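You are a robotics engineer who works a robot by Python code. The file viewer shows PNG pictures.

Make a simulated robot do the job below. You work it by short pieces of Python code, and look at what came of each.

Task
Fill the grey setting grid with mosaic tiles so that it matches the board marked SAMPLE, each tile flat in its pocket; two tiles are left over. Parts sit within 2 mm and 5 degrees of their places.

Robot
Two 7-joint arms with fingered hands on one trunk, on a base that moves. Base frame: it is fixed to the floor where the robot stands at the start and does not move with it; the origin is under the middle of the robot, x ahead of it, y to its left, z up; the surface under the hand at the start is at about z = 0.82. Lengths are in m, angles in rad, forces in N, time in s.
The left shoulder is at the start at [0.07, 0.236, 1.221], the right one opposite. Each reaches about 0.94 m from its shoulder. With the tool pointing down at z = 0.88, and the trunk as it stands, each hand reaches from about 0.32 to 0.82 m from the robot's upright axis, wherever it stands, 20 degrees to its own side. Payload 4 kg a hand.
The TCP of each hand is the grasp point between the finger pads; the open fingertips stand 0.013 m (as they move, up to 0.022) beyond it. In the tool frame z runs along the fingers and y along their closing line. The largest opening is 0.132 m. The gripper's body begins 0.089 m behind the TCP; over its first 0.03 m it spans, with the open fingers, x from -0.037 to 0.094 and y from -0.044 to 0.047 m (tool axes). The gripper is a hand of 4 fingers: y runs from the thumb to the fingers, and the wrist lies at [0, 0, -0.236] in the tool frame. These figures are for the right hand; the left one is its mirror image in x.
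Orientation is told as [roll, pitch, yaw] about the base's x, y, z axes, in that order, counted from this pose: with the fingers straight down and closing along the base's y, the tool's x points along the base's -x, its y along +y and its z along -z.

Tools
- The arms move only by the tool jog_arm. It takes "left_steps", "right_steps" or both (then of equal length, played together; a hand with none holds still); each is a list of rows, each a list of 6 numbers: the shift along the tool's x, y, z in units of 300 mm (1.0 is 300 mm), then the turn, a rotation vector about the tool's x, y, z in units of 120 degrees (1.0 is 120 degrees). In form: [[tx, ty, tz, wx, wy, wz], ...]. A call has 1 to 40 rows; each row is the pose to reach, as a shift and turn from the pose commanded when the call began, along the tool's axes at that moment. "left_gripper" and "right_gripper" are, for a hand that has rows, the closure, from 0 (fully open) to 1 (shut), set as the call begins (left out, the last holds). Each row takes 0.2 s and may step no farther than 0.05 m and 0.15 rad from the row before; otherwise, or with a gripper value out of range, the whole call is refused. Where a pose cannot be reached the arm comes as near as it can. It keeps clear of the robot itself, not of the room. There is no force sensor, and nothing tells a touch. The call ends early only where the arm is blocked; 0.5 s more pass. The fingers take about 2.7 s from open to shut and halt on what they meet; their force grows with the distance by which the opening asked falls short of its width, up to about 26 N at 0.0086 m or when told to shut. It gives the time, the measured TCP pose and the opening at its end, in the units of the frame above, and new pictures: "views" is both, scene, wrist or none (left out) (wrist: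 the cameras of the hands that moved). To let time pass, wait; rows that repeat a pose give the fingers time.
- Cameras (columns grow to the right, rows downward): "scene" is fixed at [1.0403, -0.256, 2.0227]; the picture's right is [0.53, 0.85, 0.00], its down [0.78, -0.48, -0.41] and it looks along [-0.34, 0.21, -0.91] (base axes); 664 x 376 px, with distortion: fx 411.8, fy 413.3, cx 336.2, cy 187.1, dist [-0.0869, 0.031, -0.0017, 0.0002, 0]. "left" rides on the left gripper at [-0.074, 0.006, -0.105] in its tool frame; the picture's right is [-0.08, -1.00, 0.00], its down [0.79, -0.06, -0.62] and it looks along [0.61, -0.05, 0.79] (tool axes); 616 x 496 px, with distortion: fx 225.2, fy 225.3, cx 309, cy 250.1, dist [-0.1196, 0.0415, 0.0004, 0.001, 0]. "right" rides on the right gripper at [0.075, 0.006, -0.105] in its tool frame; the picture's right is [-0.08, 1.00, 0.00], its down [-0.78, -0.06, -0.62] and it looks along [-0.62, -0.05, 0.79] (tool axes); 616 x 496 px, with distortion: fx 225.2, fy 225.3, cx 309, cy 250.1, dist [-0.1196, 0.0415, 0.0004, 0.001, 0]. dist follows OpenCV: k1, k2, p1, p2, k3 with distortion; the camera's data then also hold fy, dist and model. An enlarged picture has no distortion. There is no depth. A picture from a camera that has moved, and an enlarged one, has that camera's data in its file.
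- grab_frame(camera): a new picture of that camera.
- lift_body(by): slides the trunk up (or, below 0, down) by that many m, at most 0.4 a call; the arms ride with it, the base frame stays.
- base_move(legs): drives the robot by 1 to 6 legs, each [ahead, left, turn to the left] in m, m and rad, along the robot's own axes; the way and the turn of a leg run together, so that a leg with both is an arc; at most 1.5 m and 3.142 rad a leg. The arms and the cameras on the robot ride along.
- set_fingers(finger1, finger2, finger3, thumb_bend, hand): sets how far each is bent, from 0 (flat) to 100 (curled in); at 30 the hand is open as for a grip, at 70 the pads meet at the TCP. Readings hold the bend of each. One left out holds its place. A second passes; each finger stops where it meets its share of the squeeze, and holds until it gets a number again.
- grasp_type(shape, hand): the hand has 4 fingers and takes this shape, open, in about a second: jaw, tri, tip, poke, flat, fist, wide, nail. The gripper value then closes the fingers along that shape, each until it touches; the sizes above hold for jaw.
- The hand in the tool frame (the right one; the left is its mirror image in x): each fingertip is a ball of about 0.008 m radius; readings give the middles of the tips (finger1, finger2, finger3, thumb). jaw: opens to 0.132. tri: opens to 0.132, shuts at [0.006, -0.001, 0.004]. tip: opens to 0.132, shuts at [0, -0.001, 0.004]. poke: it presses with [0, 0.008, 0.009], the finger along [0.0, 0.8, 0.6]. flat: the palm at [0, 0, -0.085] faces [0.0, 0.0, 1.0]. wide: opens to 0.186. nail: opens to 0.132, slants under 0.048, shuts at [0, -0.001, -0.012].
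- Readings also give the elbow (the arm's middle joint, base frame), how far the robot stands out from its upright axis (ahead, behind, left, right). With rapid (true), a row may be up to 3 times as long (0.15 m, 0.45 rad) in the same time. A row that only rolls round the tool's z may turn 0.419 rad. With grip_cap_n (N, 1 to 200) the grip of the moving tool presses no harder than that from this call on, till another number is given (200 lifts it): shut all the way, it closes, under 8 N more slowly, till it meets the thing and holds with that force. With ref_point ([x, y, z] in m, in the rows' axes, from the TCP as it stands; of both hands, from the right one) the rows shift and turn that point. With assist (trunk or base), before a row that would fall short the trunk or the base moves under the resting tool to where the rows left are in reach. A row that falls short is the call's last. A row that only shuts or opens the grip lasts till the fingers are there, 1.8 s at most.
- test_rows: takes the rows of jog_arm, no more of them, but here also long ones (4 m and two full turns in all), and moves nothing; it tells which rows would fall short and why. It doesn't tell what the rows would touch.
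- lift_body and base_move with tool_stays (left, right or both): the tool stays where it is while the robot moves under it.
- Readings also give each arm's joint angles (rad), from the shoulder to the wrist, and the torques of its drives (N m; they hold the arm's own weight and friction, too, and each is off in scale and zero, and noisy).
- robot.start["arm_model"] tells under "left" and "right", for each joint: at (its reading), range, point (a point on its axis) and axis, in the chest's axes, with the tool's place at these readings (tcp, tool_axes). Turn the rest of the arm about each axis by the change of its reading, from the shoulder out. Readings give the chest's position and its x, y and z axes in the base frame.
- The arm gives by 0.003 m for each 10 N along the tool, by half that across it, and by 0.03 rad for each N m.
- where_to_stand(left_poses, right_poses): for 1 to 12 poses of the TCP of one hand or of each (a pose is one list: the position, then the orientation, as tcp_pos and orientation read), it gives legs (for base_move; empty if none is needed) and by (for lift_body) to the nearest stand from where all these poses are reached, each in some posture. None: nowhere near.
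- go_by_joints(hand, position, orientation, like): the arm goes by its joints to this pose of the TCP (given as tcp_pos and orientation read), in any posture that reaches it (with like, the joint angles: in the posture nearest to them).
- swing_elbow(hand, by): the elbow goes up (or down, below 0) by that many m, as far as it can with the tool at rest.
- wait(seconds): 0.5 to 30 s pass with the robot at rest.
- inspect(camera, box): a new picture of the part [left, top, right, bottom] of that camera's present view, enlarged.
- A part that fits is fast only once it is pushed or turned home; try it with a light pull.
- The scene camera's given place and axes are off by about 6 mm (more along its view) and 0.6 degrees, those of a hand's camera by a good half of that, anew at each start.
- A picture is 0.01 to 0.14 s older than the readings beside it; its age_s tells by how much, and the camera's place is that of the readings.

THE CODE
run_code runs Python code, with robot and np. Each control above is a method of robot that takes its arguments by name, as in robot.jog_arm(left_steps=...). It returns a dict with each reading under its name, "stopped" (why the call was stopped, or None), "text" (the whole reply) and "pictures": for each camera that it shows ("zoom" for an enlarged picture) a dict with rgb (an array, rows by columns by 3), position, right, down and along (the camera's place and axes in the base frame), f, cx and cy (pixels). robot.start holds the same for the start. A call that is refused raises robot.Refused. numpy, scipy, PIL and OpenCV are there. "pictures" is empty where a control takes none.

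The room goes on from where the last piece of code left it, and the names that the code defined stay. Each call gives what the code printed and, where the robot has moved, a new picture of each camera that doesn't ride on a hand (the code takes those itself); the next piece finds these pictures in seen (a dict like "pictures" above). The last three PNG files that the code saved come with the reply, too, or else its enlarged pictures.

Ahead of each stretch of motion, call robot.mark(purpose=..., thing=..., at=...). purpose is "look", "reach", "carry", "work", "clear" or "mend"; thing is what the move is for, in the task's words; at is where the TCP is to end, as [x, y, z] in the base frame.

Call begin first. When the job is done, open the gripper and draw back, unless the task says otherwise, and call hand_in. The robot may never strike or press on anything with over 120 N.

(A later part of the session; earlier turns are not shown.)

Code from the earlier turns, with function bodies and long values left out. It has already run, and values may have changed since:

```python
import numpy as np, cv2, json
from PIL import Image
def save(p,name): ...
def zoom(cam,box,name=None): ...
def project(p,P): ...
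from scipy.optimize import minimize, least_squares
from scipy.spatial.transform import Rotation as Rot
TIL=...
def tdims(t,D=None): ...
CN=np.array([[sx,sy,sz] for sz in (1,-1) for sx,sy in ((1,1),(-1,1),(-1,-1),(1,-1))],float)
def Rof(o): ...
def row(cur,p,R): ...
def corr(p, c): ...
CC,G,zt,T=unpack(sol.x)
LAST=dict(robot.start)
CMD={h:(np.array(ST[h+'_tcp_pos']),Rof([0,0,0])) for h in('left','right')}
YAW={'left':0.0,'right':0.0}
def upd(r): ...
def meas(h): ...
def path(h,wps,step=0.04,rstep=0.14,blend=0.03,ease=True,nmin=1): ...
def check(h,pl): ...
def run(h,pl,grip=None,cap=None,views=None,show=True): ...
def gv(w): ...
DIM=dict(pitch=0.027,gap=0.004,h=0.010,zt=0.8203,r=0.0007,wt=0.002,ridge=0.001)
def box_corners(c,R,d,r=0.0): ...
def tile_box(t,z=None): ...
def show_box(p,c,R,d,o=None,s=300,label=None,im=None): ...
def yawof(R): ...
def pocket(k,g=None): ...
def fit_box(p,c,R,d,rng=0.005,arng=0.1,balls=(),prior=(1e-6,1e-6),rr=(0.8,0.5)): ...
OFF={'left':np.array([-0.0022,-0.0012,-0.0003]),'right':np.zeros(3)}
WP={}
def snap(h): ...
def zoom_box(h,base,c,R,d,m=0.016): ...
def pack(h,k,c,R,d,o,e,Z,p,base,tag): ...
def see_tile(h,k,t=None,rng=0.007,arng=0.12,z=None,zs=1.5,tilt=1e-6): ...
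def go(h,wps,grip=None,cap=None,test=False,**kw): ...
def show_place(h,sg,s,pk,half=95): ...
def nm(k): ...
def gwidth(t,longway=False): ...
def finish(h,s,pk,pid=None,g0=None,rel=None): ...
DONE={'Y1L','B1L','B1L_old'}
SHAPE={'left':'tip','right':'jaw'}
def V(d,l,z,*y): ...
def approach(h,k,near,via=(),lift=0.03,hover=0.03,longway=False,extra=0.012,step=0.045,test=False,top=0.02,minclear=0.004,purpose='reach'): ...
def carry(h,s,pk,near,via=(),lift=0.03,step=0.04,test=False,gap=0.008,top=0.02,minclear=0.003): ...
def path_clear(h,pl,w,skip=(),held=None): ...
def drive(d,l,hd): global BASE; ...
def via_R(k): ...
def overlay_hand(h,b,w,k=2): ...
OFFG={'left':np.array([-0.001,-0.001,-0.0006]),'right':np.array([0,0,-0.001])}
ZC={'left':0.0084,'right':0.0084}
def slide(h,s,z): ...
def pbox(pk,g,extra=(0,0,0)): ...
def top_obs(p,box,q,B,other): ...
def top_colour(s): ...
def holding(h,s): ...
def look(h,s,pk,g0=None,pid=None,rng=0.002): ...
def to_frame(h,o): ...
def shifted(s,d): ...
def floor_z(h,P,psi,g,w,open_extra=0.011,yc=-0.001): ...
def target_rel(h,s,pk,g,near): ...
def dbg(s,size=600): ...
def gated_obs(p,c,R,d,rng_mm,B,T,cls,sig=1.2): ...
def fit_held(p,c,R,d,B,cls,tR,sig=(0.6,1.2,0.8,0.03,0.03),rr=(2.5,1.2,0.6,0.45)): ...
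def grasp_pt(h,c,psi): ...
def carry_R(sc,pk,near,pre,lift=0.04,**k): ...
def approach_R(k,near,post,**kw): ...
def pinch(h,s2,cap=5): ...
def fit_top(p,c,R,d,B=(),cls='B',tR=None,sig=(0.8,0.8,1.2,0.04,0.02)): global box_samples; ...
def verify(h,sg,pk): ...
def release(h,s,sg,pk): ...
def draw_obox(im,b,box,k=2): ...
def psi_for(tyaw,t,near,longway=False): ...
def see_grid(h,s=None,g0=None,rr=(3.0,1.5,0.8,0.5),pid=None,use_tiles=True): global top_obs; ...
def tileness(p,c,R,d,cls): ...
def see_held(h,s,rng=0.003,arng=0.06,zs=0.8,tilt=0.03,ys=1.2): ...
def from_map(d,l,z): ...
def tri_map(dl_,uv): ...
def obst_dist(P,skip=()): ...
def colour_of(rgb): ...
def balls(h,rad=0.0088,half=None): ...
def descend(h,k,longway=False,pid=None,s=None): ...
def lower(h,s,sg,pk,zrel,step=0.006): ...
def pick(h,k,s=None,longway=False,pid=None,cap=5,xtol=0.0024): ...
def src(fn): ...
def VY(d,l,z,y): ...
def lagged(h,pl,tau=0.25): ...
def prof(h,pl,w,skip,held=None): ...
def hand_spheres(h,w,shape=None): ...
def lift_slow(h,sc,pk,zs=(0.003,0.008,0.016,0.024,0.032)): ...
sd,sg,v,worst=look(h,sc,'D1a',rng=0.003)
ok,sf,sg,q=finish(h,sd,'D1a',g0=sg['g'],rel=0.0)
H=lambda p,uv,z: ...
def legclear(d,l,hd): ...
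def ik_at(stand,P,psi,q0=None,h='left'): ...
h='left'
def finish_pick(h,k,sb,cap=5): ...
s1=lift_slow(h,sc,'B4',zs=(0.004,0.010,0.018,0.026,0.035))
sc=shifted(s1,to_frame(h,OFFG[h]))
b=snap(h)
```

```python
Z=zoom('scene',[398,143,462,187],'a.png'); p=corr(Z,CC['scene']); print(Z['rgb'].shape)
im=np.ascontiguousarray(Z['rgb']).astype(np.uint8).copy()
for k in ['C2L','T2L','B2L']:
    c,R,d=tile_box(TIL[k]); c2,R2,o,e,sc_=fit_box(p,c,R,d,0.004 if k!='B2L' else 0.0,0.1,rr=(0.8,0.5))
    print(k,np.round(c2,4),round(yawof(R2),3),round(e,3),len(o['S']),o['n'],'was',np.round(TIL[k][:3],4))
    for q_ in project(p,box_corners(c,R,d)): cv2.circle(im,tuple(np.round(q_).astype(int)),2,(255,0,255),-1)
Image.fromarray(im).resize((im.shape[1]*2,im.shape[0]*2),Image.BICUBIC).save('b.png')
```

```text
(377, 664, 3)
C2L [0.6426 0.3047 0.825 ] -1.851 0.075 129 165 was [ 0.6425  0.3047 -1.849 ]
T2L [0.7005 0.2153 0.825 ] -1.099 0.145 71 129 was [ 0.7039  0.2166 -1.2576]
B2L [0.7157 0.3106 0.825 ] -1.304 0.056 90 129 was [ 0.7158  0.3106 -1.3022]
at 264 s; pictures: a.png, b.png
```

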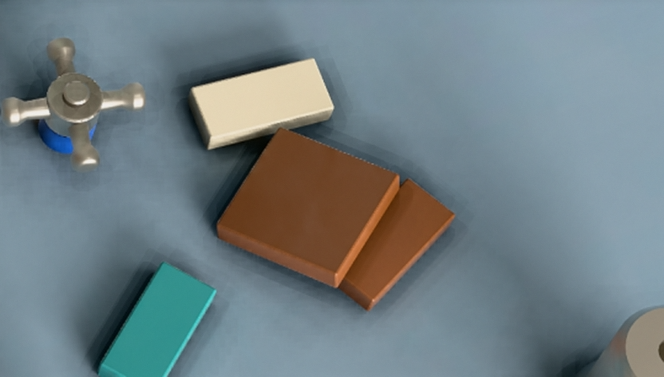

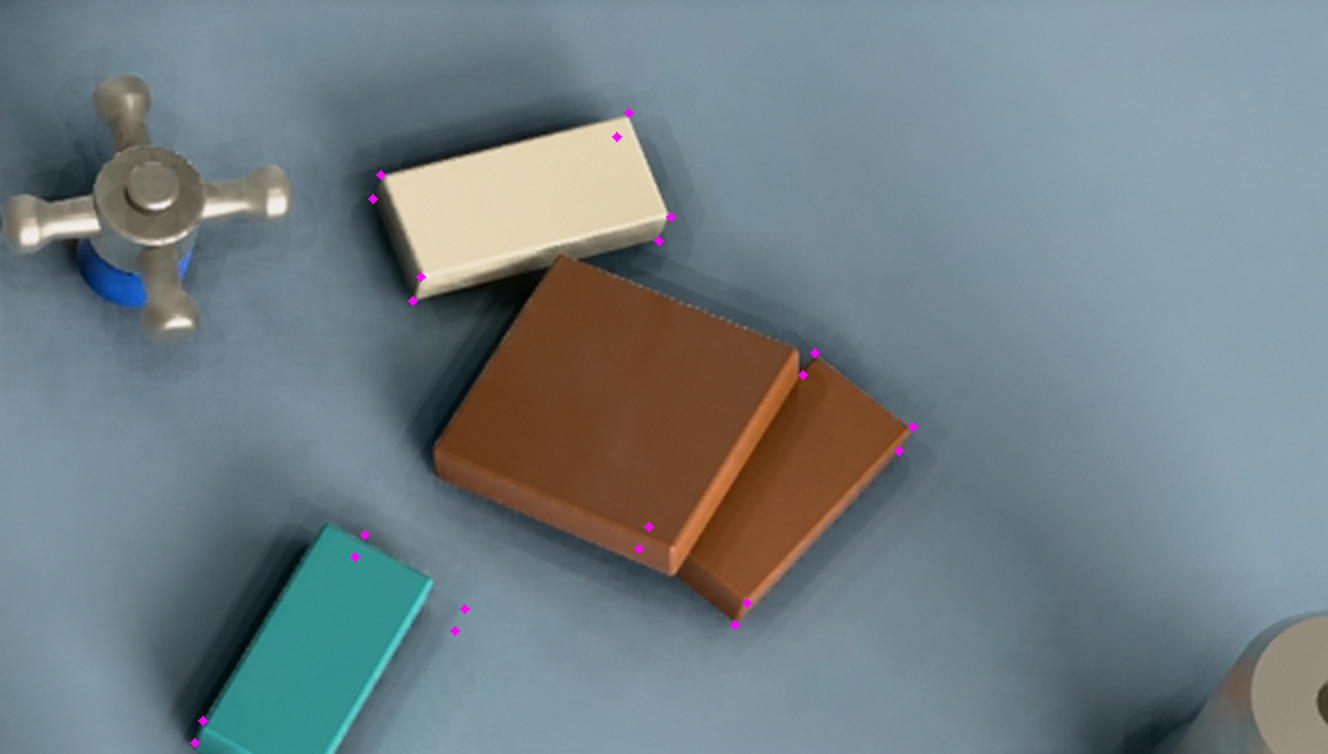

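```python
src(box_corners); print(CN)
uvs=np.array([(562,253),(803,347),(674,545),(432,447),(676,578),(434,473),(803,374)])/2-0.25
d4=tdims(TIL['B4']); print(d4)
# local corners: A,B,C,D top ; C,D,B bottom
def pose(v): return np.array(v[:3]),Rot.from_rotvec(v[3:6]).as_matrix()
L=np.array([[-1,-1,1],[-1,1,1],[1,1,1],[1,-1,1],[1,1,-1],[1,-1,-1],[-1,1,-1]])*d4/2
def rf(v):
    c,R=pose(v); C=box_corners(c,R,d4)
    return np.r_[(project(p,c+L@R.T)-uvs).ravel(),(C[:,2].min()-DIM['zt'])*1e4]
r_=least_squares(rf,[0.69,0.28,0.83,0,0,0.3-0.0]); 
best=None
for y0 in np.arange(-3.1,3.1,0.5):
    r_=least_squares(rf,[0.69,0.28,0.83,0.01,0.01,y0])
    if best is None or r_.cost<best.cost: best=r_
c,R=pose(best.x); print(best.cost,np.round(best.fun,1),c,'normal',R[:,2],'tilt deg',np.degrees(np.arccos(R[2,2])),'yaw',yawof(R))
print(np.round(box_corners(c,R,d4),4))
c2,R2,o,e,_=fit_box(p,c,R,d4,0,0,prior=(0.3,0.03),rr=(0.8,0.5,0.4)); print(c2,R2[:,2],np.degrees(np.arccos(R2[2,2])),yawof(R2),e,len(o['S']),o['n'])
print(np.round(box_corners(c2,R2,d4),4))
Image.fromarray(show_box(p,c2,R2,d4,o,s=600)).save('a.png')
B4c,B4R=c2,R2
Z2=zoom('scene',[385,160,440,200]); p2=corr(Z2,CC['scene'])
c,R,d=tile_box([0.7005,0.2153,-1.099,2,1]); c3,R3,o,e,_=fit_box(p2,c,R,d,0.003,0.06); print('T2L',c3,yawof(R3),e,len(o['S']),o['n'])
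TIL['T2L']=[c3[0],c3[1],yawof(R3),2,1]
```

```text
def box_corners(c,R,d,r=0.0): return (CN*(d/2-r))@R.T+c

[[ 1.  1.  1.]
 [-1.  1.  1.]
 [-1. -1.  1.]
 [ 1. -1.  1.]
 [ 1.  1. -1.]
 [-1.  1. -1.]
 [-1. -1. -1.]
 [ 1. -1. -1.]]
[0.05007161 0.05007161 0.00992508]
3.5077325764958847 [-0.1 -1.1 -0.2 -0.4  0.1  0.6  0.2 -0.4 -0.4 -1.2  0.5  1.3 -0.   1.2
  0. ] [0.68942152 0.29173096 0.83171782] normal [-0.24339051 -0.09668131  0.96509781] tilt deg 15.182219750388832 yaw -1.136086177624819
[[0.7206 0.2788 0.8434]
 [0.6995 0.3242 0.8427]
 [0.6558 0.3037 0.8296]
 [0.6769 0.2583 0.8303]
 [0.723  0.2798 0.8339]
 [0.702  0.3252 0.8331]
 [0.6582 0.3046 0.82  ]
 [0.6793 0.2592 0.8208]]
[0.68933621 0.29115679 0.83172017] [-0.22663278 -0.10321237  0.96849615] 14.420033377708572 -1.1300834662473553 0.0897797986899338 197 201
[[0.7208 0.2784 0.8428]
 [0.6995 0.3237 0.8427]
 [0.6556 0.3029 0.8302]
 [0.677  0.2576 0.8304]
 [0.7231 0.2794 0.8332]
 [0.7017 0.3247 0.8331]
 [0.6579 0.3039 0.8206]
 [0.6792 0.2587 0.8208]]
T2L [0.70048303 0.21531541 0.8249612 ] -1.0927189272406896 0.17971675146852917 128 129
at 264 s; pictures: a.png
```

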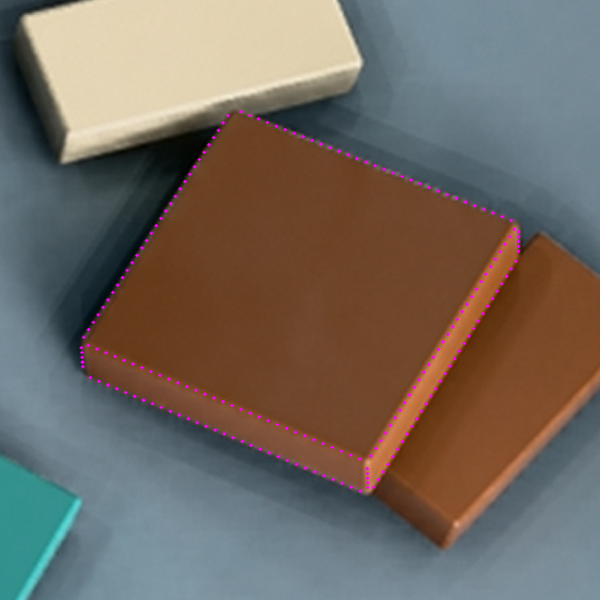

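```python
TIL['B4']=[B4c[0],B4c[1],yawof(B4R),2,2]
def tiltR(n,f=1.0):
    ax=np.cross([0,0,1.0],n); s_=np.linalg.norm(ax); return Rot.from_rotvec(ax/max(s_,1e-9)*np.arcsin(s_)*f).as_matrix()
def clearR(h,P,R,w,skip=(),top=2,held=None):
    S=hand_spheres(h,w); Q=S[:,:3]@R.T+P; rad=S[:,3]
    if held is not None:
        C=box_corners(held['loc'],held['locR'],held['d']); Q=np.vstack([Q,C@R.T+P]); rad=np.r_[rad,np.zeros(8)]
    o=obst_dist(Q,skip); o['table']=Q[:,2]-DIM['zt']
    return [(round(a*1e3,1),k) for a,k in sorted(((float((v-rad).min()),k) for k,v in o.items() if k not in skip))[:top]]
def rowsR(h,ps): return [row(CMD[h],p_,R_) for p_,R_ in ps]
def checkR(h,ps):
    prev=CMD[h]; m=0;ms=0
    for p_,R_ in ps: m=max(m,Rot.from_matrix(prev[1].T@R_).magnitude()); ms=max(ms,np.linalg.norm(p_-prev[0])); prev=(p_,R_)
    return robot.test_rows(**{h+'_steps':rowsR(h,ps)})['text'].split('\n')[0],round(m,3),round(ms,3)
def runR(h,ps,yaw,grip=None,cap=None):
    kw={h+'_steps':rowsR(h,ps)}
    if grip is not None: kw[h+'_gripper']=float(grip)
    if cap is not None: kw['grip_cap_n']=cap
    r=upd(robot.jog_arm(**kw)); CMD[h]=(np.array(ps[-1][0]),ps[-1][1]); YAW[h]=yaw; p_,R_=meas(h)
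    print(h,'t',r['time'],'rows',len(ps),'pos',p_,'err mm',np.round((p_-CMD[h][0])*1e3,1),'rot err',np.round(Rot.from_matrix(R_@CMD[h][1].T).as_rotvec(),4),'w',r[h+'_width'],'q',np.round(r[h+'_joint angles'],2),'stopped',r['stopped'])
    return r
def tilted_grasp(c,R,near,zt=0.0058):
    n=R[:,2]; Rt=tiltR(n); a=yawof(Rt.T@R); psi=a+np.pi/2*np.round((near-a)/(np.pi/2)); Rh=Rt@Rof([0,0,psi])
    return c-Rh@[0.0002,-0.0012,zt],Rh,psi,n
SHAPE[h]='tip'
P,Rh,psi,n=tilted_grasp(B4c,B4R,0.44); print(P,psi,n)
for up in(0,0.01,0.03): print(up,clearR(h,P+n*up,Rh,0.061,skip=('B4',),top=5))
print('open at rise',clearR(h,CMD[h][0]+OFF[h]+[0,0,0.025],CMD[h][1],0.132,top=3))
SHAPE[h]='jaw'
```

```text
[0.68768496 0.29172628 0.83738313] 0.4411475024797473 [-0.22663278 -0.10321237  0.96849615]
0 [(-1.4, 'table'), (3.7, 'C2L'), (4.7, 'T2L'), (18.2, 'B2L'), (35.1, 'gridplate')]
0.01 [(7.6, 'C2L'), (8.2, 'table'), (8.8, 'T2L'), (22.9, 'B2L'), (38.1, 'gridplate')]
0.03 [(24.0, 'C2L'), (25.1, 'T2L'), (27.6, 'table'), (37.9, 'B2L'), (46.4, 'gridtop')]
open at rise [(31.9, 'gridtop'), (41.9, 'gridplate'), (47.7, 'table')]
at 264 s; pictures: none, as the robot has not moved
```

```python
P,Rh,psi,n=tilted_grasp(B4c,B4R,0.44,zt=0.0062)
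robot.mark(purpose='mend',thing=nm('B4'),at=[float(a) for a in P])
cur=CMD[h][0]+OFF[h]
go(h,[(cur+[0.01,-0.004,0.028],YAW[h]+0.08)],step=0.02)
r=upd(robot.grasp_type(shape='tip',hand='left')); SHAPE[h]='tip'
to_frame(h,np.array([-0.0015,-0.0018,0.0005]))
pl=path(h,[(P+n*0.055-OFF[h],psi),(P+n*0.03-OFF[h],psi)],step=0.035,blend=0.02)
N=len(pl); fr=np.clip((np.arange(N)+1)/(N-2.0),0,1)
ps=[(p_,tiltR(n,f_)@Rof([0,0,y])) for (p_,y),f_ in zip(pl,fr)]
print(checkR(h,ps)); cl=[clearR(h,p_+OFF[h],R_,w_,skip=('B4',),top=1)[0] for (p_,R_),w_ in zip(ps,np.maximum(0.061,0.132-0.008*np.arange(N)))]; print(cl)
```

```text
left t 265.6 rows 4 pos [0.5504 0.3537 0.8859] err mm [-1.8 -3.4  1.6] rot err [ 0.0007  0.0039 -0.0006] w 0.0411 q [ 1.66  0.7  -2.16  2.25 -1.1  -0.27 -1.28] stopped None
('every row is in reach', 0.132, np.float64(0.029))
[(36.2, 'gridtop'), (19.4, 'crossL'), (20.4, 'crossL'), (27.9, 'crossL'), (46.6, 'T2L'), (32.2, 'C2L'), (24.6, 'T2L')]
at 267 s; pictures: scene
```

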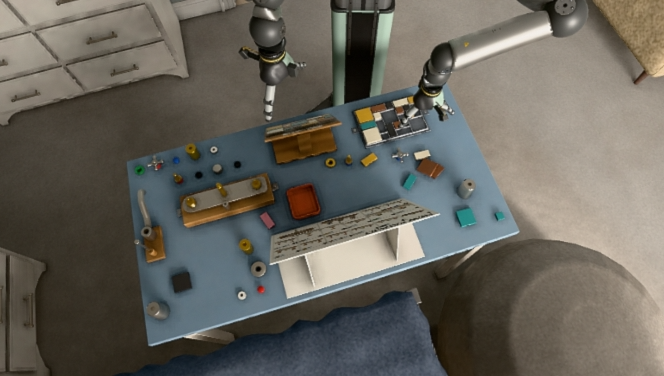

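```python
runR(h,ps,psi,grip=gv(0.061),cap=9)
def see_posed(h,k,c,R,d,rng=0.005,prior=(1.0,0.03)):
    base=snap(h); Z=zoom_box(h,base,c,R,d,0.02); p=corr(Z,CC[h])
    c,R,o,e,sc_=fit_box(p,c,R,d,rng,0.03,balls(h),prior=prior,rr=(1.2,0.8,0.6,0.5))
    return pack(h,k,c,R,d,o,e,Z,p,base,'leaning')
sa=see_posed(h,'B4',B4c,B4R,d4); print(np.round(sa['locR'],3),WP[h][0],WP[h+'_read'])
Image.fromarray(np.hstack([cv2.resize(sa['base']['rgb'].astype(np.uint8),(745,600)),dbg(sa,600)])).save('a.png')
```

```text
left t 268.4 rows 7 pos [0.6824 0.2879 0.8677] err mm [ 0.1 -2.5  1.4] rot err [ 0.001  -0.0054  0.    ] w 0.0638 q [ 1.62  0.47 -2.13  1.8  -1.21 -0.26 -0.81] stopped None
B4 leaning [0.6867 0.2925 0.8306] yaw -1.1256 tilt [-0.221 -0.106] n 146/165 e 0.03 in tool mm [ 2.4  1.2 36.8]
[[-0.002 -1.    -0.008]
 [-1.     0.002 -0.005]
 [ 0.005  0.008 -1.   ]] [0.68079533 0.28858862 0.86682541] [0.68266041 0.28758977 0.86759792]
at 268 s; pictures: scene, a.png
```

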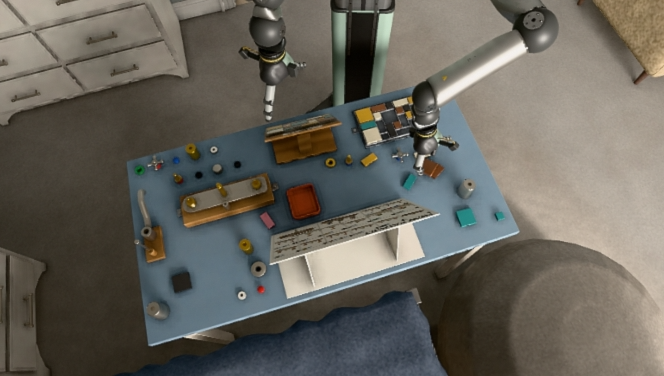

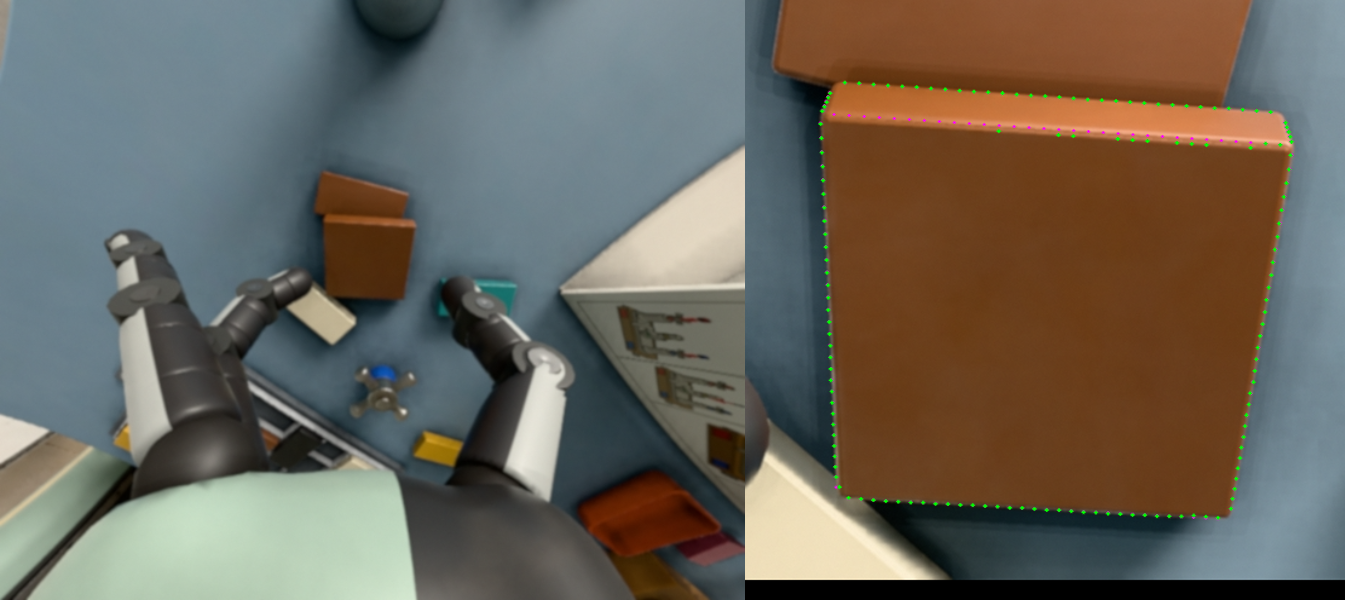

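```python
R_=CMD[h][1]; dv=sa['loc']-[0.0006,-0.0012,0.0062]; p0=CMD[h][0]
ps=[(p0+R_@(dv*[min(1,f_*2.2),min(1,f_*2.2),f_]),R_) for f_ in (0.2,0.5,0.78,0.93,1.0)]
runR(h,ps,psi)
tp=CMD[h][0]+OFF[h]
sb=see_posed(h,'B4',sa['c'],sa['R'],d4,rng=0.004); print(np.round(sb['locR'],3),WP[h][0],WP[h+'_read'],LAST['left_fingertips'])
Image.fromarray(np.hstack([cv2.resize(sb['base']['rgb'].astype(np.uint8),(745,600)),dbg(sb,600)])).save('a.png')
```

```text
left t 269.7 rows 5 pos [0.686  0.2935 0.8369] err mm [-0.6 -1.5  0.7] rot err [0.0011 0.0012 0.0028] w 0.0616 q [ 1.57  0.47 -2.15  1.75 -1.16 -0.3  -0.85] stopped None
B4 leaning [0.6882 0.2919 0.8311] yaw -1.1242 tilt [-0.218 -0.103] n 152/165 e 0.03 in tool mm [-0.8 -2.4  6. ]
[[-0.001 -1.    -0.007]
 [-1.     0.001 -0.002]
 [ 0.002  0.007 -1.   ]] [0.6851249  0.29315153 0.83672144] [0.68587338 0.29284072 0.83667175] [[-0.0226, 0.1026, -0.0129], [-0.0002, 0.0376, 0.0059], [0.0235, 0.1027, -0.0132], [0.0002, -0.0414, 0.004]]
at 270 s; pictures: scene, a.png
```

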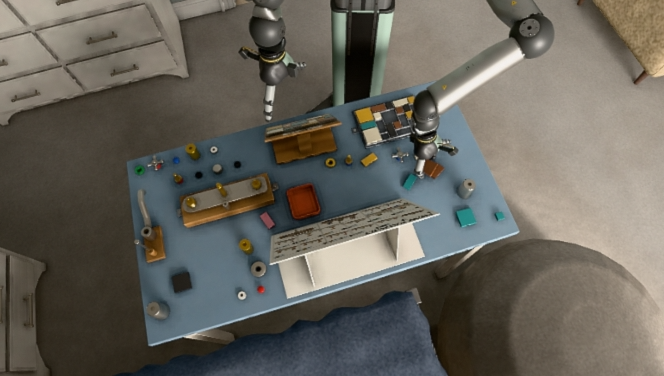

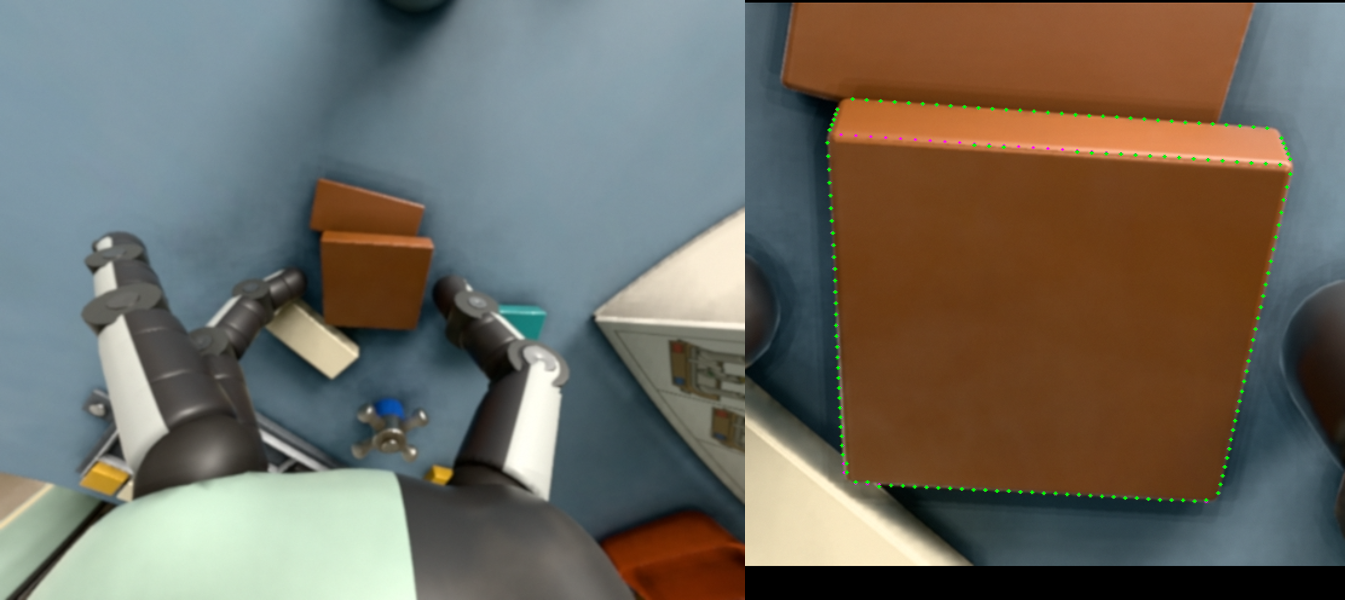

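```python
p0=CMD[h][0]+R_@np.array([-0.001,-0.001,0])
r=runR(h,[(p0,R_)]*4,psi,grip=gv(0.050-0.008),cap=9); print(r['left_fingertips'],r['left_bend'])
s=dict(sb); s['loc']=np.array([0.0002,0.0,sb['loc'][2]])
sc=see_held(h,s,rng=0.004,zs=0.6,tilt=0.015,ys=3); print(holding(h,sc),np.round(sc['locR'],3))
Image.fromarray(dbg(sc,700)).save('a.png')
```

```text
left t 271.0 rows 4 pos [0.6875 0.2929 0.8367] err mm [-0.4 -1.6  0.2] rot err [-0.0007  0.0004  0.0023] w 0.0461 q [ 1.57  0.47 -2.15  1.74 -1.15 -0.3  -0.86] stopped None
[[-0.0227, 0.0948, -0.0047], [0.0, 0.0295, 0.0052], [0.0227, 0.096, -0.0068], [0.0002, -0.0323, 0.0028]] [9.0, 57.0, 8.0, 56.0]
B4 held [0.6869 0.292  0.8311] yaw -1.1272 tilt [-0.22  -0.093] n 198/220 e 0.04 in tool mm [ 1.3 -0.8  5.7]
   side points (39, 37)
True [[-0.    -1.    -0.011]
 [-1.     0.     0.006]
 [-0.006  0.011 -1.   ]]
at 271 s; pictures: scene, a.png
```

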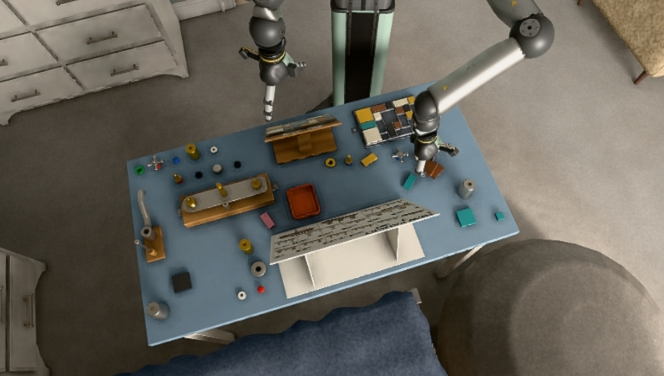

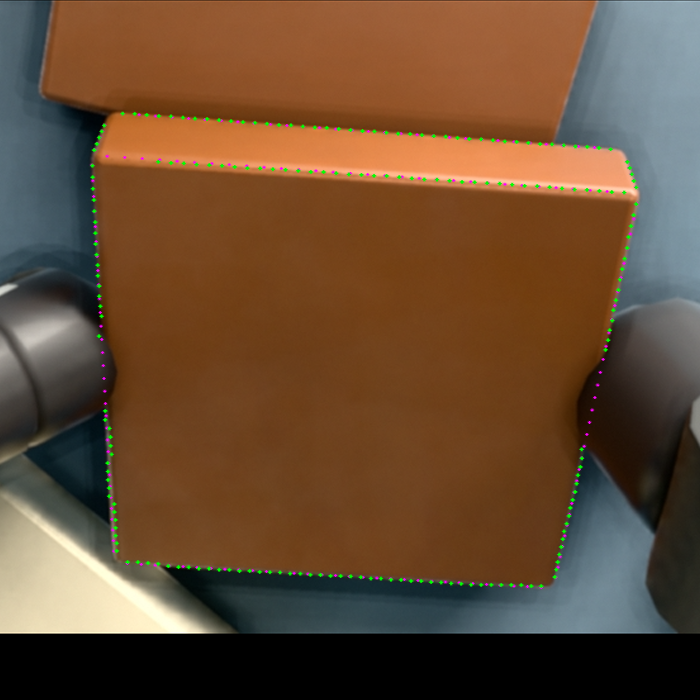

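```python
robot.mark(purpose='carry',thing=nm('B4'),at=[float(a) for a in pocket('B4',G)[:2]]+[0.845])
p0=CMD[h][0].copy()
ps=[(p0+[0,0,z],tiltR(n,f_)@Rof([0,0,psi])) for z,f_ in ((0.004,1),(0.011,0.9),(0.019,0.65),(0.027,0.35),(0.035,0.1),(0.040,0.0))]
print(checkR(h,ps)); runR(h,ps,psi)
s1=see_held(h,sc,zs=0.8,tilt=0.05); print(holding(h,sc),s1['loc'],np.round(s1['locR'],3),LAST['left_fingertips'])
Image.fromarray(dbg(s1,700)).save('a.png')
```

```text
('every row is in reach', 0.076, np.float64(0.008))
left t 272.5 rows 6 pos [0.6878 0.2944 0.8785] err mm [-0.1 -0.1  2. ] rot err [-0.0036 -0.0017  0.0039] w 0.0458 q [ 1.64  0.64 -2.09  1.75 -1.09 -0.04 -1.04] stopped None
B4 held [0.6855 0.2912 0.8708] yaw -1.1265 tilt [-0.005  0.012] n 190/220 e 0.03 in tool mm [ 1.4 -0.9  6.2]
   side points (39, 36)
True [ 0.00143213 -0.00090475  0.0061834 ] [[ 0.002 -1.    -0.001]
 [-1.    -0.002  0.008]
 [-0.008  0.001 -1.   ]] [[-0.0236, 0.0845, 0.002], [0.0, 0.0295, 0.0052], [0.0225, 0.0793, 0.0039], [0.0002, -0.0323, 0.0028]]
at 273 s; pictures: scene, a.png
```

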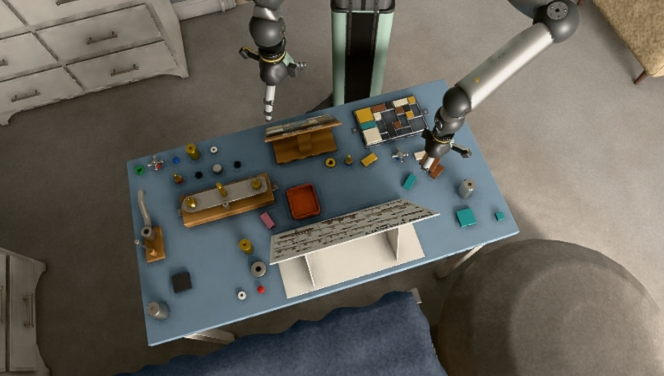

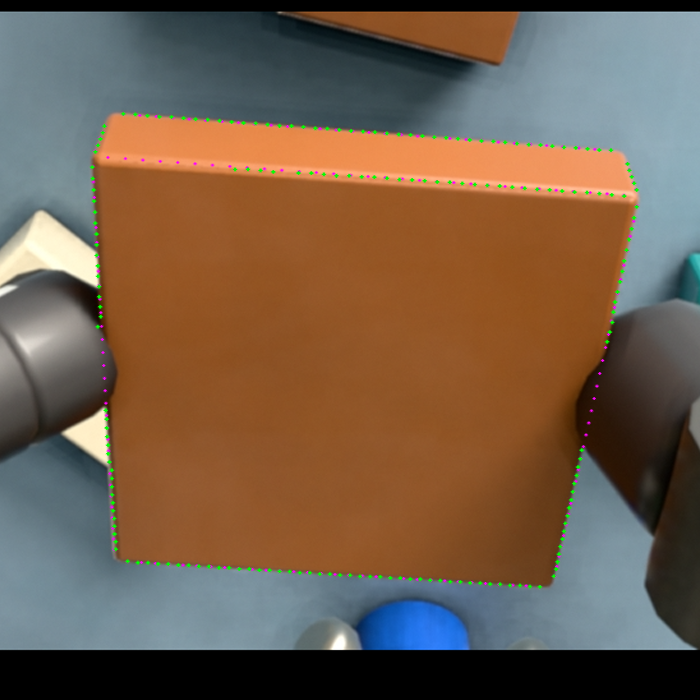

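```python
s1['xref']=0.0013
sc=shifted(s1,to_frame(h,np.array([-0.0015,-0.0015,0.001])))
carry(h,sc,'B4',-0.25,via=[],lift=0,step=0.025,top=0.015)
sd,sg,v,worst=look(h,sc,'B4',rng=0.003)
print(v,worst,sg['g']-G,sg['e'],sg['n'],np.round(sd['locR'],3))
Image.fromarray(np.hstack([show_place(h,sg,sd,'B4',130),dbg(sd,500)])).save('a.png')
```

```text
carry B4 psi -0.25 release 3.5 mm over the shoulder; clearance 13 mm to gridtop at row 6/8 every row is in reach
left t 274.7 rows 9 pos [0.5431 0.3605 0.854 ] err mm [-0.5 -1.2  1.8] rot err [0.0007 0.0029 0.0041] w 0.0458 q [ 1.61  0.68 -2.21  2.22 -1.04 -0.34 -1.38] stopped None
B4 held [0.5406 0.3596 0.8472] yaw -1.8159 tilt [0.01  0.014] n 199/220 e 0.06 in tool mm [ 1.3 -1.   5.9]
   side points (39, 34)
   depth by size/by x: used 6.0 (x says 6.0) colour [152  93  54]
grid [ 0.4805  0.2912 -0.247   0.027   0.8308] vs G mm [-0.8  0.2  0.3] dyaw 0.001 tilt [0.0023 0.0018] n walls 110 tiles 178 e 0.047
tile off pocket: d 0.99 l -0.06 mm, yaw 0.11 deg, underside above wall shoulder 11.4 mm
[ 0.99455574 -0.0615753  16.34969744] 1.0289699458220145 [-0.00076116  0.00020334  0.00096754  0.          0.0002699 ] 0.0469796311143119 288 [[-0.002 -1.    -0.005]
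 [-1.     0.002  0.017]
 [-0.017  0.005 -1.   ]]
at 275 s; pictures: scene, a.png
```

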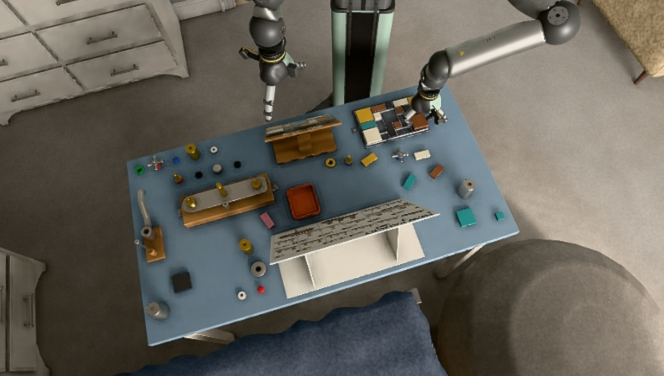

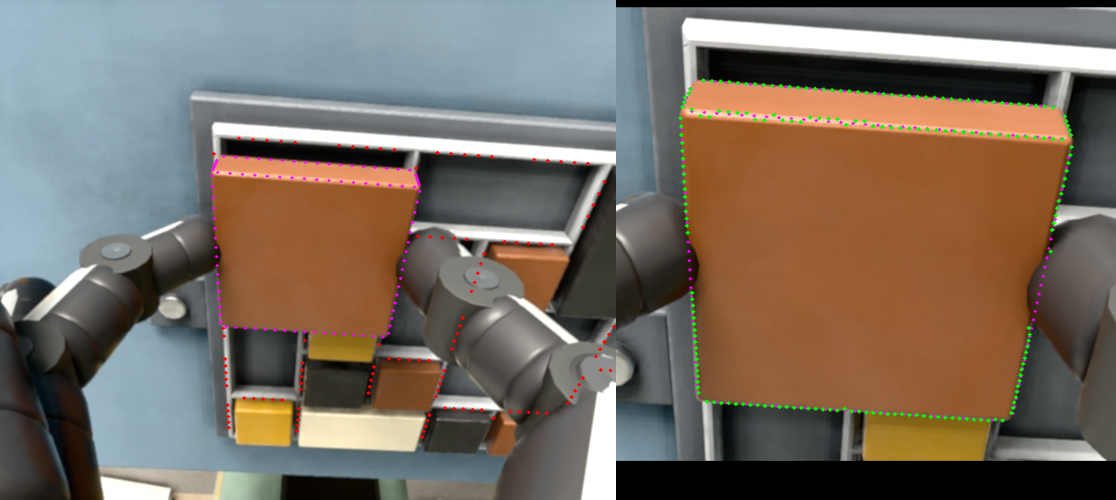

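```python
ok,sf,sg,q=finish(h,sd,'B4',g0=sg['g'])
print(ok)
if q is not None: Image.fromarray(q['im']).save('b.png')
```

```text
B4 held [0.5406 0.3596 0.8472] yaw -1.8151 tilt [0.01  0.016] n 199/220 e 0.06 in tool mm [ 1.3 -1.   5.9]
   side points (39, 34)
   depth by size/by x: used 5.9 (x says 6.0) colour [149  91  52]
grid [ 0.4805  0.2912 -0.2467  0.027   0.8309] vs G mm [-0.7  0.2  0.3] dyaw 0.0013 tilt [0.0022 0.0018] n walls 114 tiles 178 e 0.045
tile off pocket: d 1.01 l -0.09 mm, yaw 0.14 deg, underside above wall shoulder 11.4 mm
left t 275.5 rows 3 pos [0.5423 0.3597 0.8447] err mm [-0.6 -2.3  0.2] rot err [0.0007 0.0029 0.0085] w 0.0458 q [ 1.53  0.7  -2.16  2.19 -1.06 -0.37 -1.42] stopped None
B4 held [0.5397 0.3601 0.8392] yaw -1.8161 tilt [0.018 0.011] n 198/220 e 0.06 in tool mm [ 1.5 -0.8  6.3]
   side points (38, 34)
   depth by size/by x: used 6.1 (x says 6.1) colour [157  97  55]
grid [ 0.4802  0.2913 -0.2459  0.027   0.8317] vs G mm [-1.1  0.3  1.2] dyaw 0.0021 tilt [0.0024 0.0013] n walls 113 tiles 173 e 0.048
tile off pocket: d 0.60 l 0.14 mm, yaw 0.04 deg, underside above wall shoulder 2.7 mm
left t 277.2 rows 1 pos [0.5424 0.3594 0.8449] err mm [-0.5 -2.6  0.4] rot err [0.0007 0.0029 0.0085] w 0.0616 q [ 1.53  0.7  -2.16  2.19 -1.06 -0.37 -1.42] stopped None
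B4 in B4 [0.539  0.3601 0.8318] yaw -0.2471 tilt [-0.014  0.003] n 168/168 e 0.04 in tool mm [ 2.2 -0.9 13.7]
tile off pocket: d -0.23 l -0.03 mm, yaw -0.07 deg, underside above wall shoulder -4.9 mm
   if flat on the floor: d 0.07 l -0.01 colour B
True
at 277 s; pictures: scene, a.png, b.png
```

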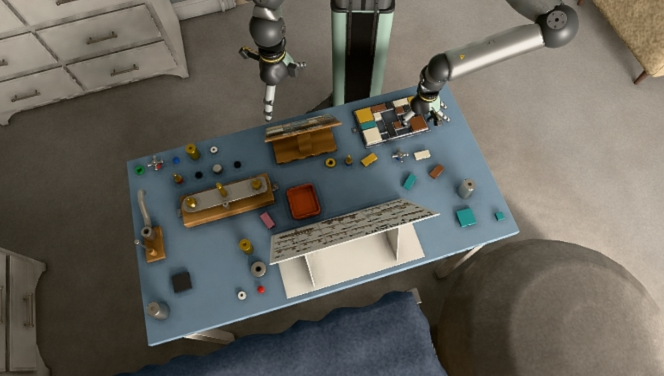

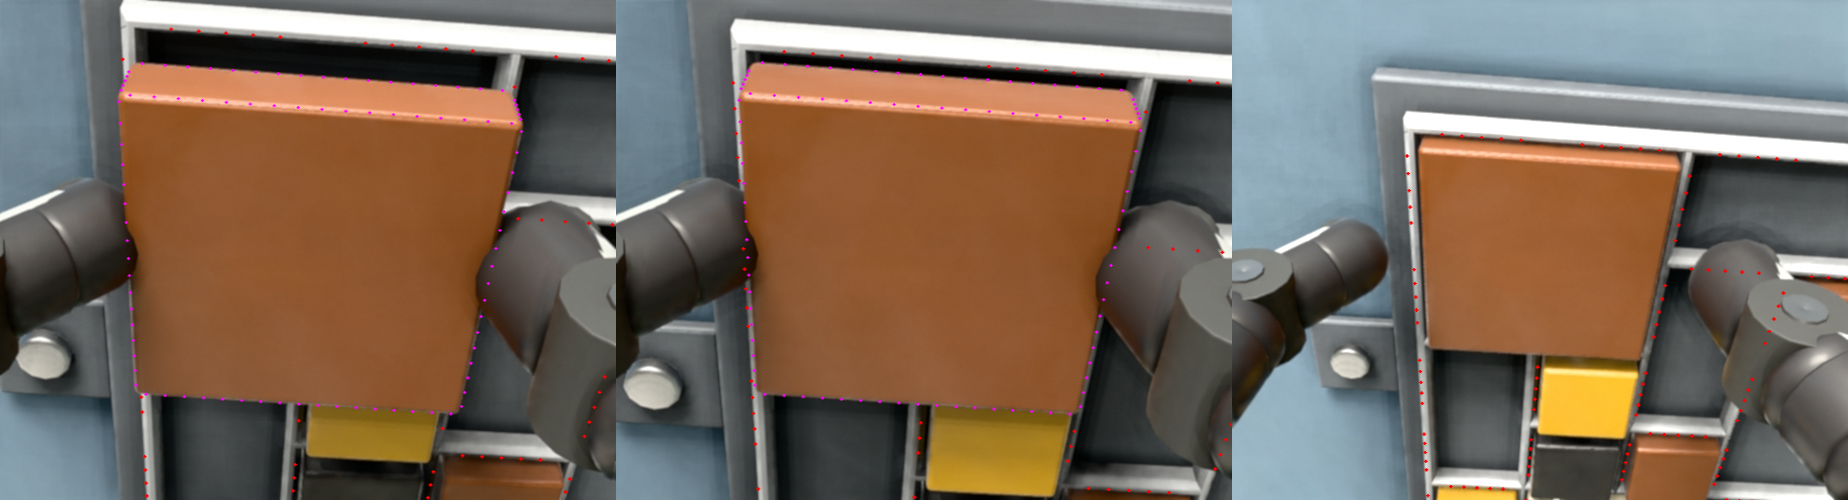

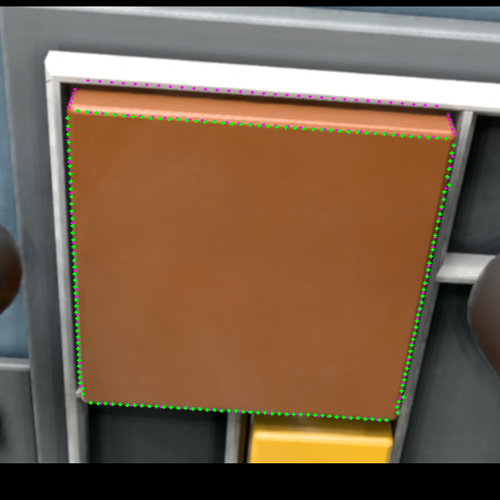

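```python
print(OFFG,OFF)
o0=OFF[h].copy(); to_frame(h,np.array([-0.0015,-0.0015,0.0005]))
for via in ([V(0.60,0.54,0.915),V(0.74,0.60,0.925)],[V(0.62,0.56,0.915),V(0.76,0.61,0.915)]):
    pl=approach(h,'T1',-0.28,via=via,lift=0.03,step=0.045,test=True)
    print(prof(h,pl,0.035,('T1',)))
    print(sorted(prof(h,lagged(h,pl),0.035,('T1','gridtop','gridplate')))[:4],len(pl))
    P=grasp_pt(h,tile_box(TIL['T1'])[0],pl[-1][1])
    print('down too:',check(h,pl+[(P-OFF[h]+[0.003,0.002,z],pl[-1][1]) for z in (0.015,-0.002)]))
to_frame(h,o0)
```

```text
{'left': array([-0.00039688, -0.00179276, -0.0006    ]), 'right': array([-0.0002, -0.003 , -0.001 ])} {'left': array([-0.0015, -0.0015,  0.001 ]), 'right': array([-0.0002, -0.003 , -0.001 ])}
approach T1 psi -0.28 clearance 16 mm to gridtop at row 1/13 every row is in reach
[(6, 'gridtop'), (21, 'gridtop'), (38, 'gridtop'), (55, 'C2L'), (64, 'C2L'), (72, 'B2L'), (47, 'coneL'), (24, 'coneL'), (26, 'coneL'), (38, 'coneL'), (62, 'coneL'), (58, 'T4'), (50, 'T4')]
[(23, 'coneL'), (23, 'coneL'), (24, 'coneL'), (24, 'coneL')] 13
down too: every row is in reach
approach T1 psi -0.28 clearance 15 mm to gridtop at row 1/13 every row is in reach
[(6, 'gridtop'), (21, 'gridtop'), (37, 'gridtop'), (54, 'C2L'), (63, 'C2L'), (70, 'B2L'), (48, 'coneL'), (21, 'coneL'), (18, 'coneL'), (39, 'coneL'), (64, 'coneL'), (58, 'T4'), (50, 'T4')]
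[(17, 'coneL'), (17, 'coneL'), (18, 'coneL'), (21, 'coneL')] 13
down too: every row is in reach
at 277 s; pictures: scene
```

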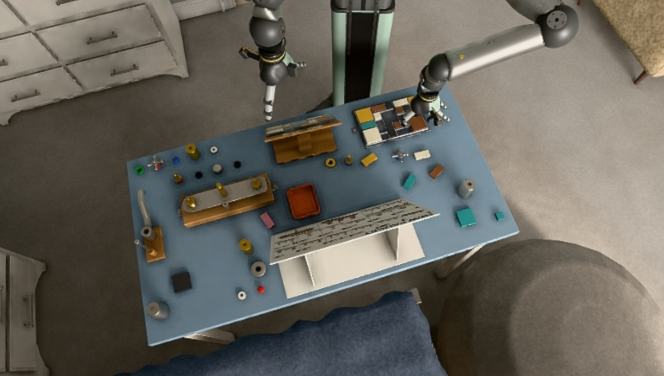

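```python
def approach2(h,k,near,cap=6,longway=False,purpose='reach',**kw):
    pl=approach(h,k,near,test=True,longway=longway,**kw); w=gwidth(TIL[k],longway)+kw.get('extra',0.012)
    assert check(h,pl).startswith('every row') and path_clear(h,pl,w,skip=(k,))[1]>0.004
    P=pl[-1][0]+OFF[h]-[0,0,kw.get('hover',0.03)]
    robot.mark(purpose=purpose,thing=nm(k),at=[float(a) for a in P])
    return run(h,pl,grip=gv(w),cap=cap)
to_frame(h,np.array([-0.0015,-0.0015,0.0005]))
approach2(h,'T1',-0.28,via=[V(0.60,0.54,0.915),V(0.74,0.60,0.925)],lift=0.03,step=0.045)
sa=see_tile(h,'T1',rng=0.009); Image.fromarray(np.hstack([cv2.resize(sa['base']['rgb'].astype(np.uint8),(621,500)),dbg(sa,500)])).save('a.png')
```

```text
approach T1 psi -0.28 clearance 16 mm to gridtop at row 1/13 every row is in reach
left t 281.0 rows 13 pos [0.9425 0.3898 0.8622] err mm [-1.2 -0.8  0.5] rot err [-0.0043  0.0033  0.0074] w 0.0345 q [ 1.49  0.44 -2.33  0.56 -1.    0.6  -2.52] stopped None
T1 lying [0.9391 0.3882 0.8245] yaw -0.2947 tilt [-0.  0.] n 83/105 e 0.03 in tool mm [ 2.6 -1.5 37.7]
at 281 s; pictures: scene, a.png
```

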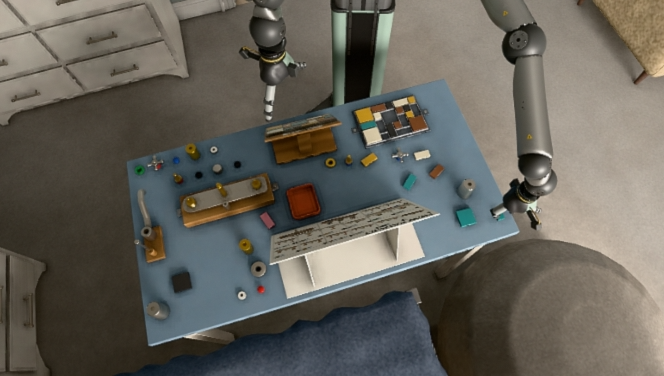

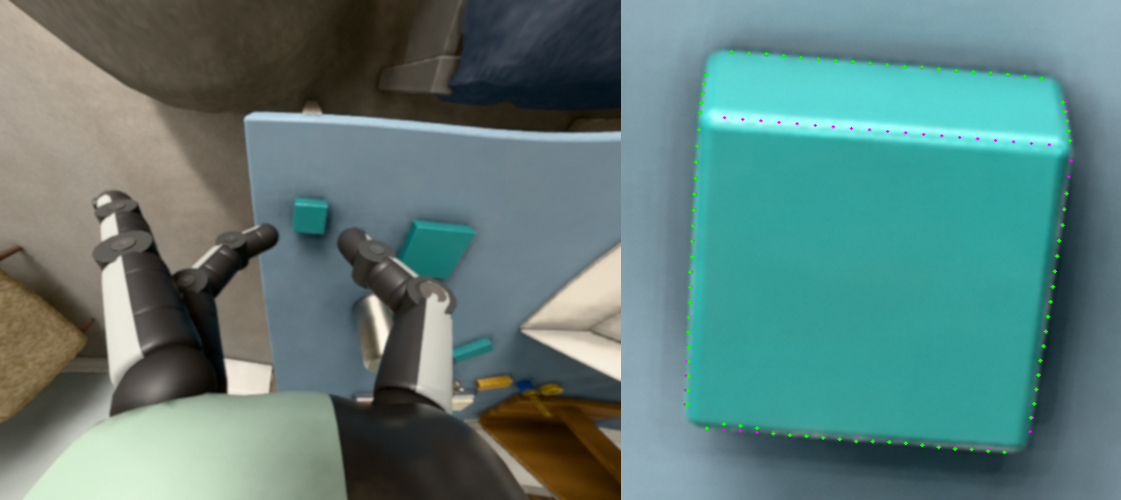

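```python
sc=pick(h,'T1',s=sa,cap=6)
print(sc['loc'],LAST['left_width'])
```

```text
left t 282.3 rows 5 pos [0.9407 0.3901 0.8343] err mm [-1.  -0.5  3.1] rot err [-0.0036  0.0053  0.0024] w 0.0344 q [ 1.41  0.39 -2.38  0.46 -0.93  0.66 -2.51] stopped None
T1 lying [0.9392 0.3884 0.8227] yaw -0.3049 tilt [-0. -0.] n 88/105 e 0.1 in tool mm [ 0.6 -1.   9. ]
   TCP height by the readings 0.834
left t 283.8 rows 5 pos [0.9393 0.3874 0.8344] err mm [-2.4 -3.2  3.2] rot err [-0.0064  0.003   0.0004] w 0.0195 q [ 1.42  0.4  -2.37  0.48 -0.94  0.64 -2.51] stopped None
[[-0.0232, 0.0895, -0.0018], [0.0007, 0.0156, 0.0053], [0.0223, 0.0935, -0.0043], [-0.0004, -0.0206, 0.004]] [14.0, 65.0, 10.0, 64.0]
T1 held [0.9388 0.388  0.8228] yaw -0.293 tilt [-0.009 -0.   ] n 98/140 e 0.07 in tool mm [ 0.9 -1.4  8.9]
   side points (13, 8)
[ 0.00078785 -0.00141841  0.00913091] 0.0195
at 284 s; pictures: scene, b.png
```

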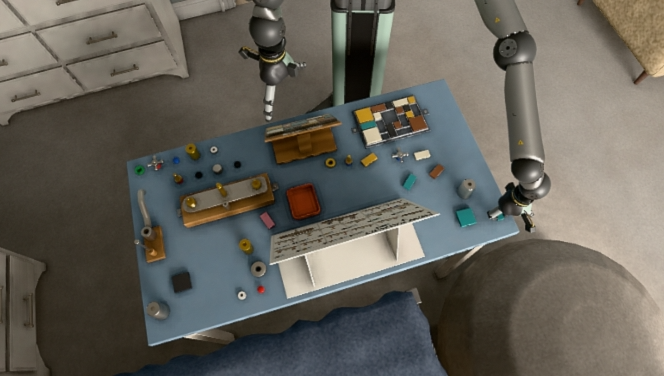

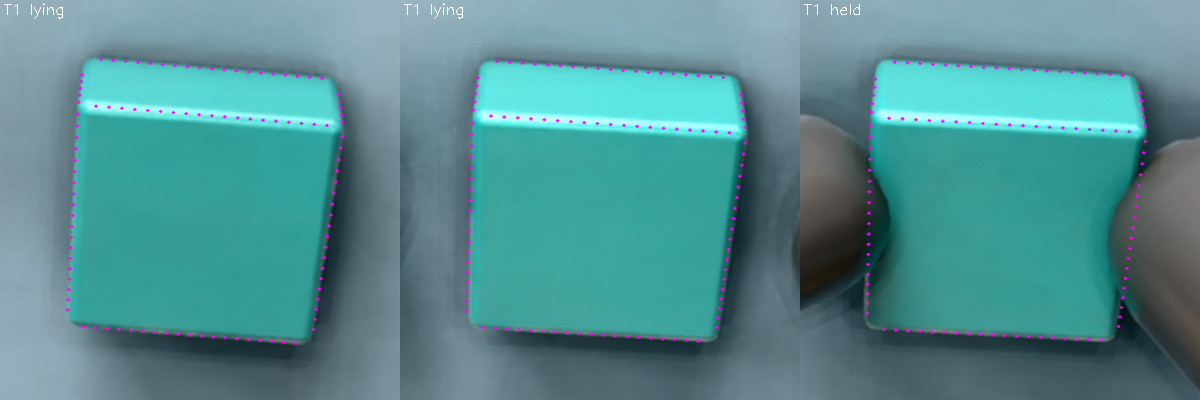

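```python
s1=lift_slow(h,sc,'T1',zs=(0.004,0.010,0.018,0.026,0.035))
OFFG['left']=np.array([-0.0005,-0.0018,0.0])
sc=shifted(s1,to_frame(h,OFFG[h]))
for via in ([V(0.775,0.575,0.915),V(0.66,0.49,0.92),V(0.53,0.41,0.895)],[V(0.77,0.57,0.92),V(0.65,0.48,0.925),V(0.52,0.40,0.895)]):
    pl=carry(h,sc,'T1',-0.25,via=via,lift=0,step=0.035,test=True)
    print(prof(h,pl,0.023,('T1',),held=sc))
    print(sorted(prof(h,lagged(h,pl),0.023,('T1','gridtop','gridplate'),held=sc))[:3],len(pl))
```

```text
left t 285.2 rows 5 pos [0.9386 0.3895 0.8683] err mm [-3.1 -1.1  2.1] rot err [-0.0012 -0.0007  0.0004] w 0.0192 q [ 1.52  0.46 -2.32  0.62 -1.01  0.56 -2.52] stopped None
True [[-0.0232, 0.0782, 0.0039], [0.0007, 0.0156, 0.0053], [0.0229, 0.0838, 0.0016], [-0.0004, -0.0206, 0.004]]
T1 held [0.9388 0.3883 0.8575] yaw -0.3032 tilt [-0.02 -0.01] n 100/140 e 0.06 in tool mm [ 1.1 -1.2  9.1]
   side points (13, 11)
[ 0.00105369 -0.001228    0.00914416] [ 0.00078785 -0.00141841  0.00913091]
carry T1 psi -0.24 release 5.2 mm over the shoulder; clearance 17 mm to coneL at row 2/15 every row is in reach
[(57, 'T4'), (51, 'coneL'), (29, 'coneL'), (17, 'coneL'), (18, 'coneL'), (20, 'coneL'), (25, 'coneL'), (31, 'coneL'), (53, 'coneL'), (45, 'crossL'), (32, 'crossL'), (26, 'crossL'), (21, 'crossL'), (30, 'gridtop'), (17, 'gridtop'), (7, 'gridtop')]
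[(16, 'coneL'), (17, 'coneL'), (17, 'coneL')] 16
carry T1 psi -0.24 release 5.2 mm over the shoulder; clearance 21 mm to coneL at row 2/15 every row is in reach
[(57, 'T4'), (51, 'coneL'), (32, 'coneL'), (22, 'coneL'), (23, 'coneL'), (25, 'coneL'), (29, 'coneL'), (34, 'coneL'), (53, 'coneL'), (48, 'crossL'), (35, 'crossL'), (29, 'crossL'), (23, 'crossL'), (31, 'gridtop'), (17, 'gridtop'), (7, 'gridtop')]
[(20, 'coneL'), (21, 'coneL'), (22, 'coneL')] 16
at 285 s; pictures: scene, a.png
```

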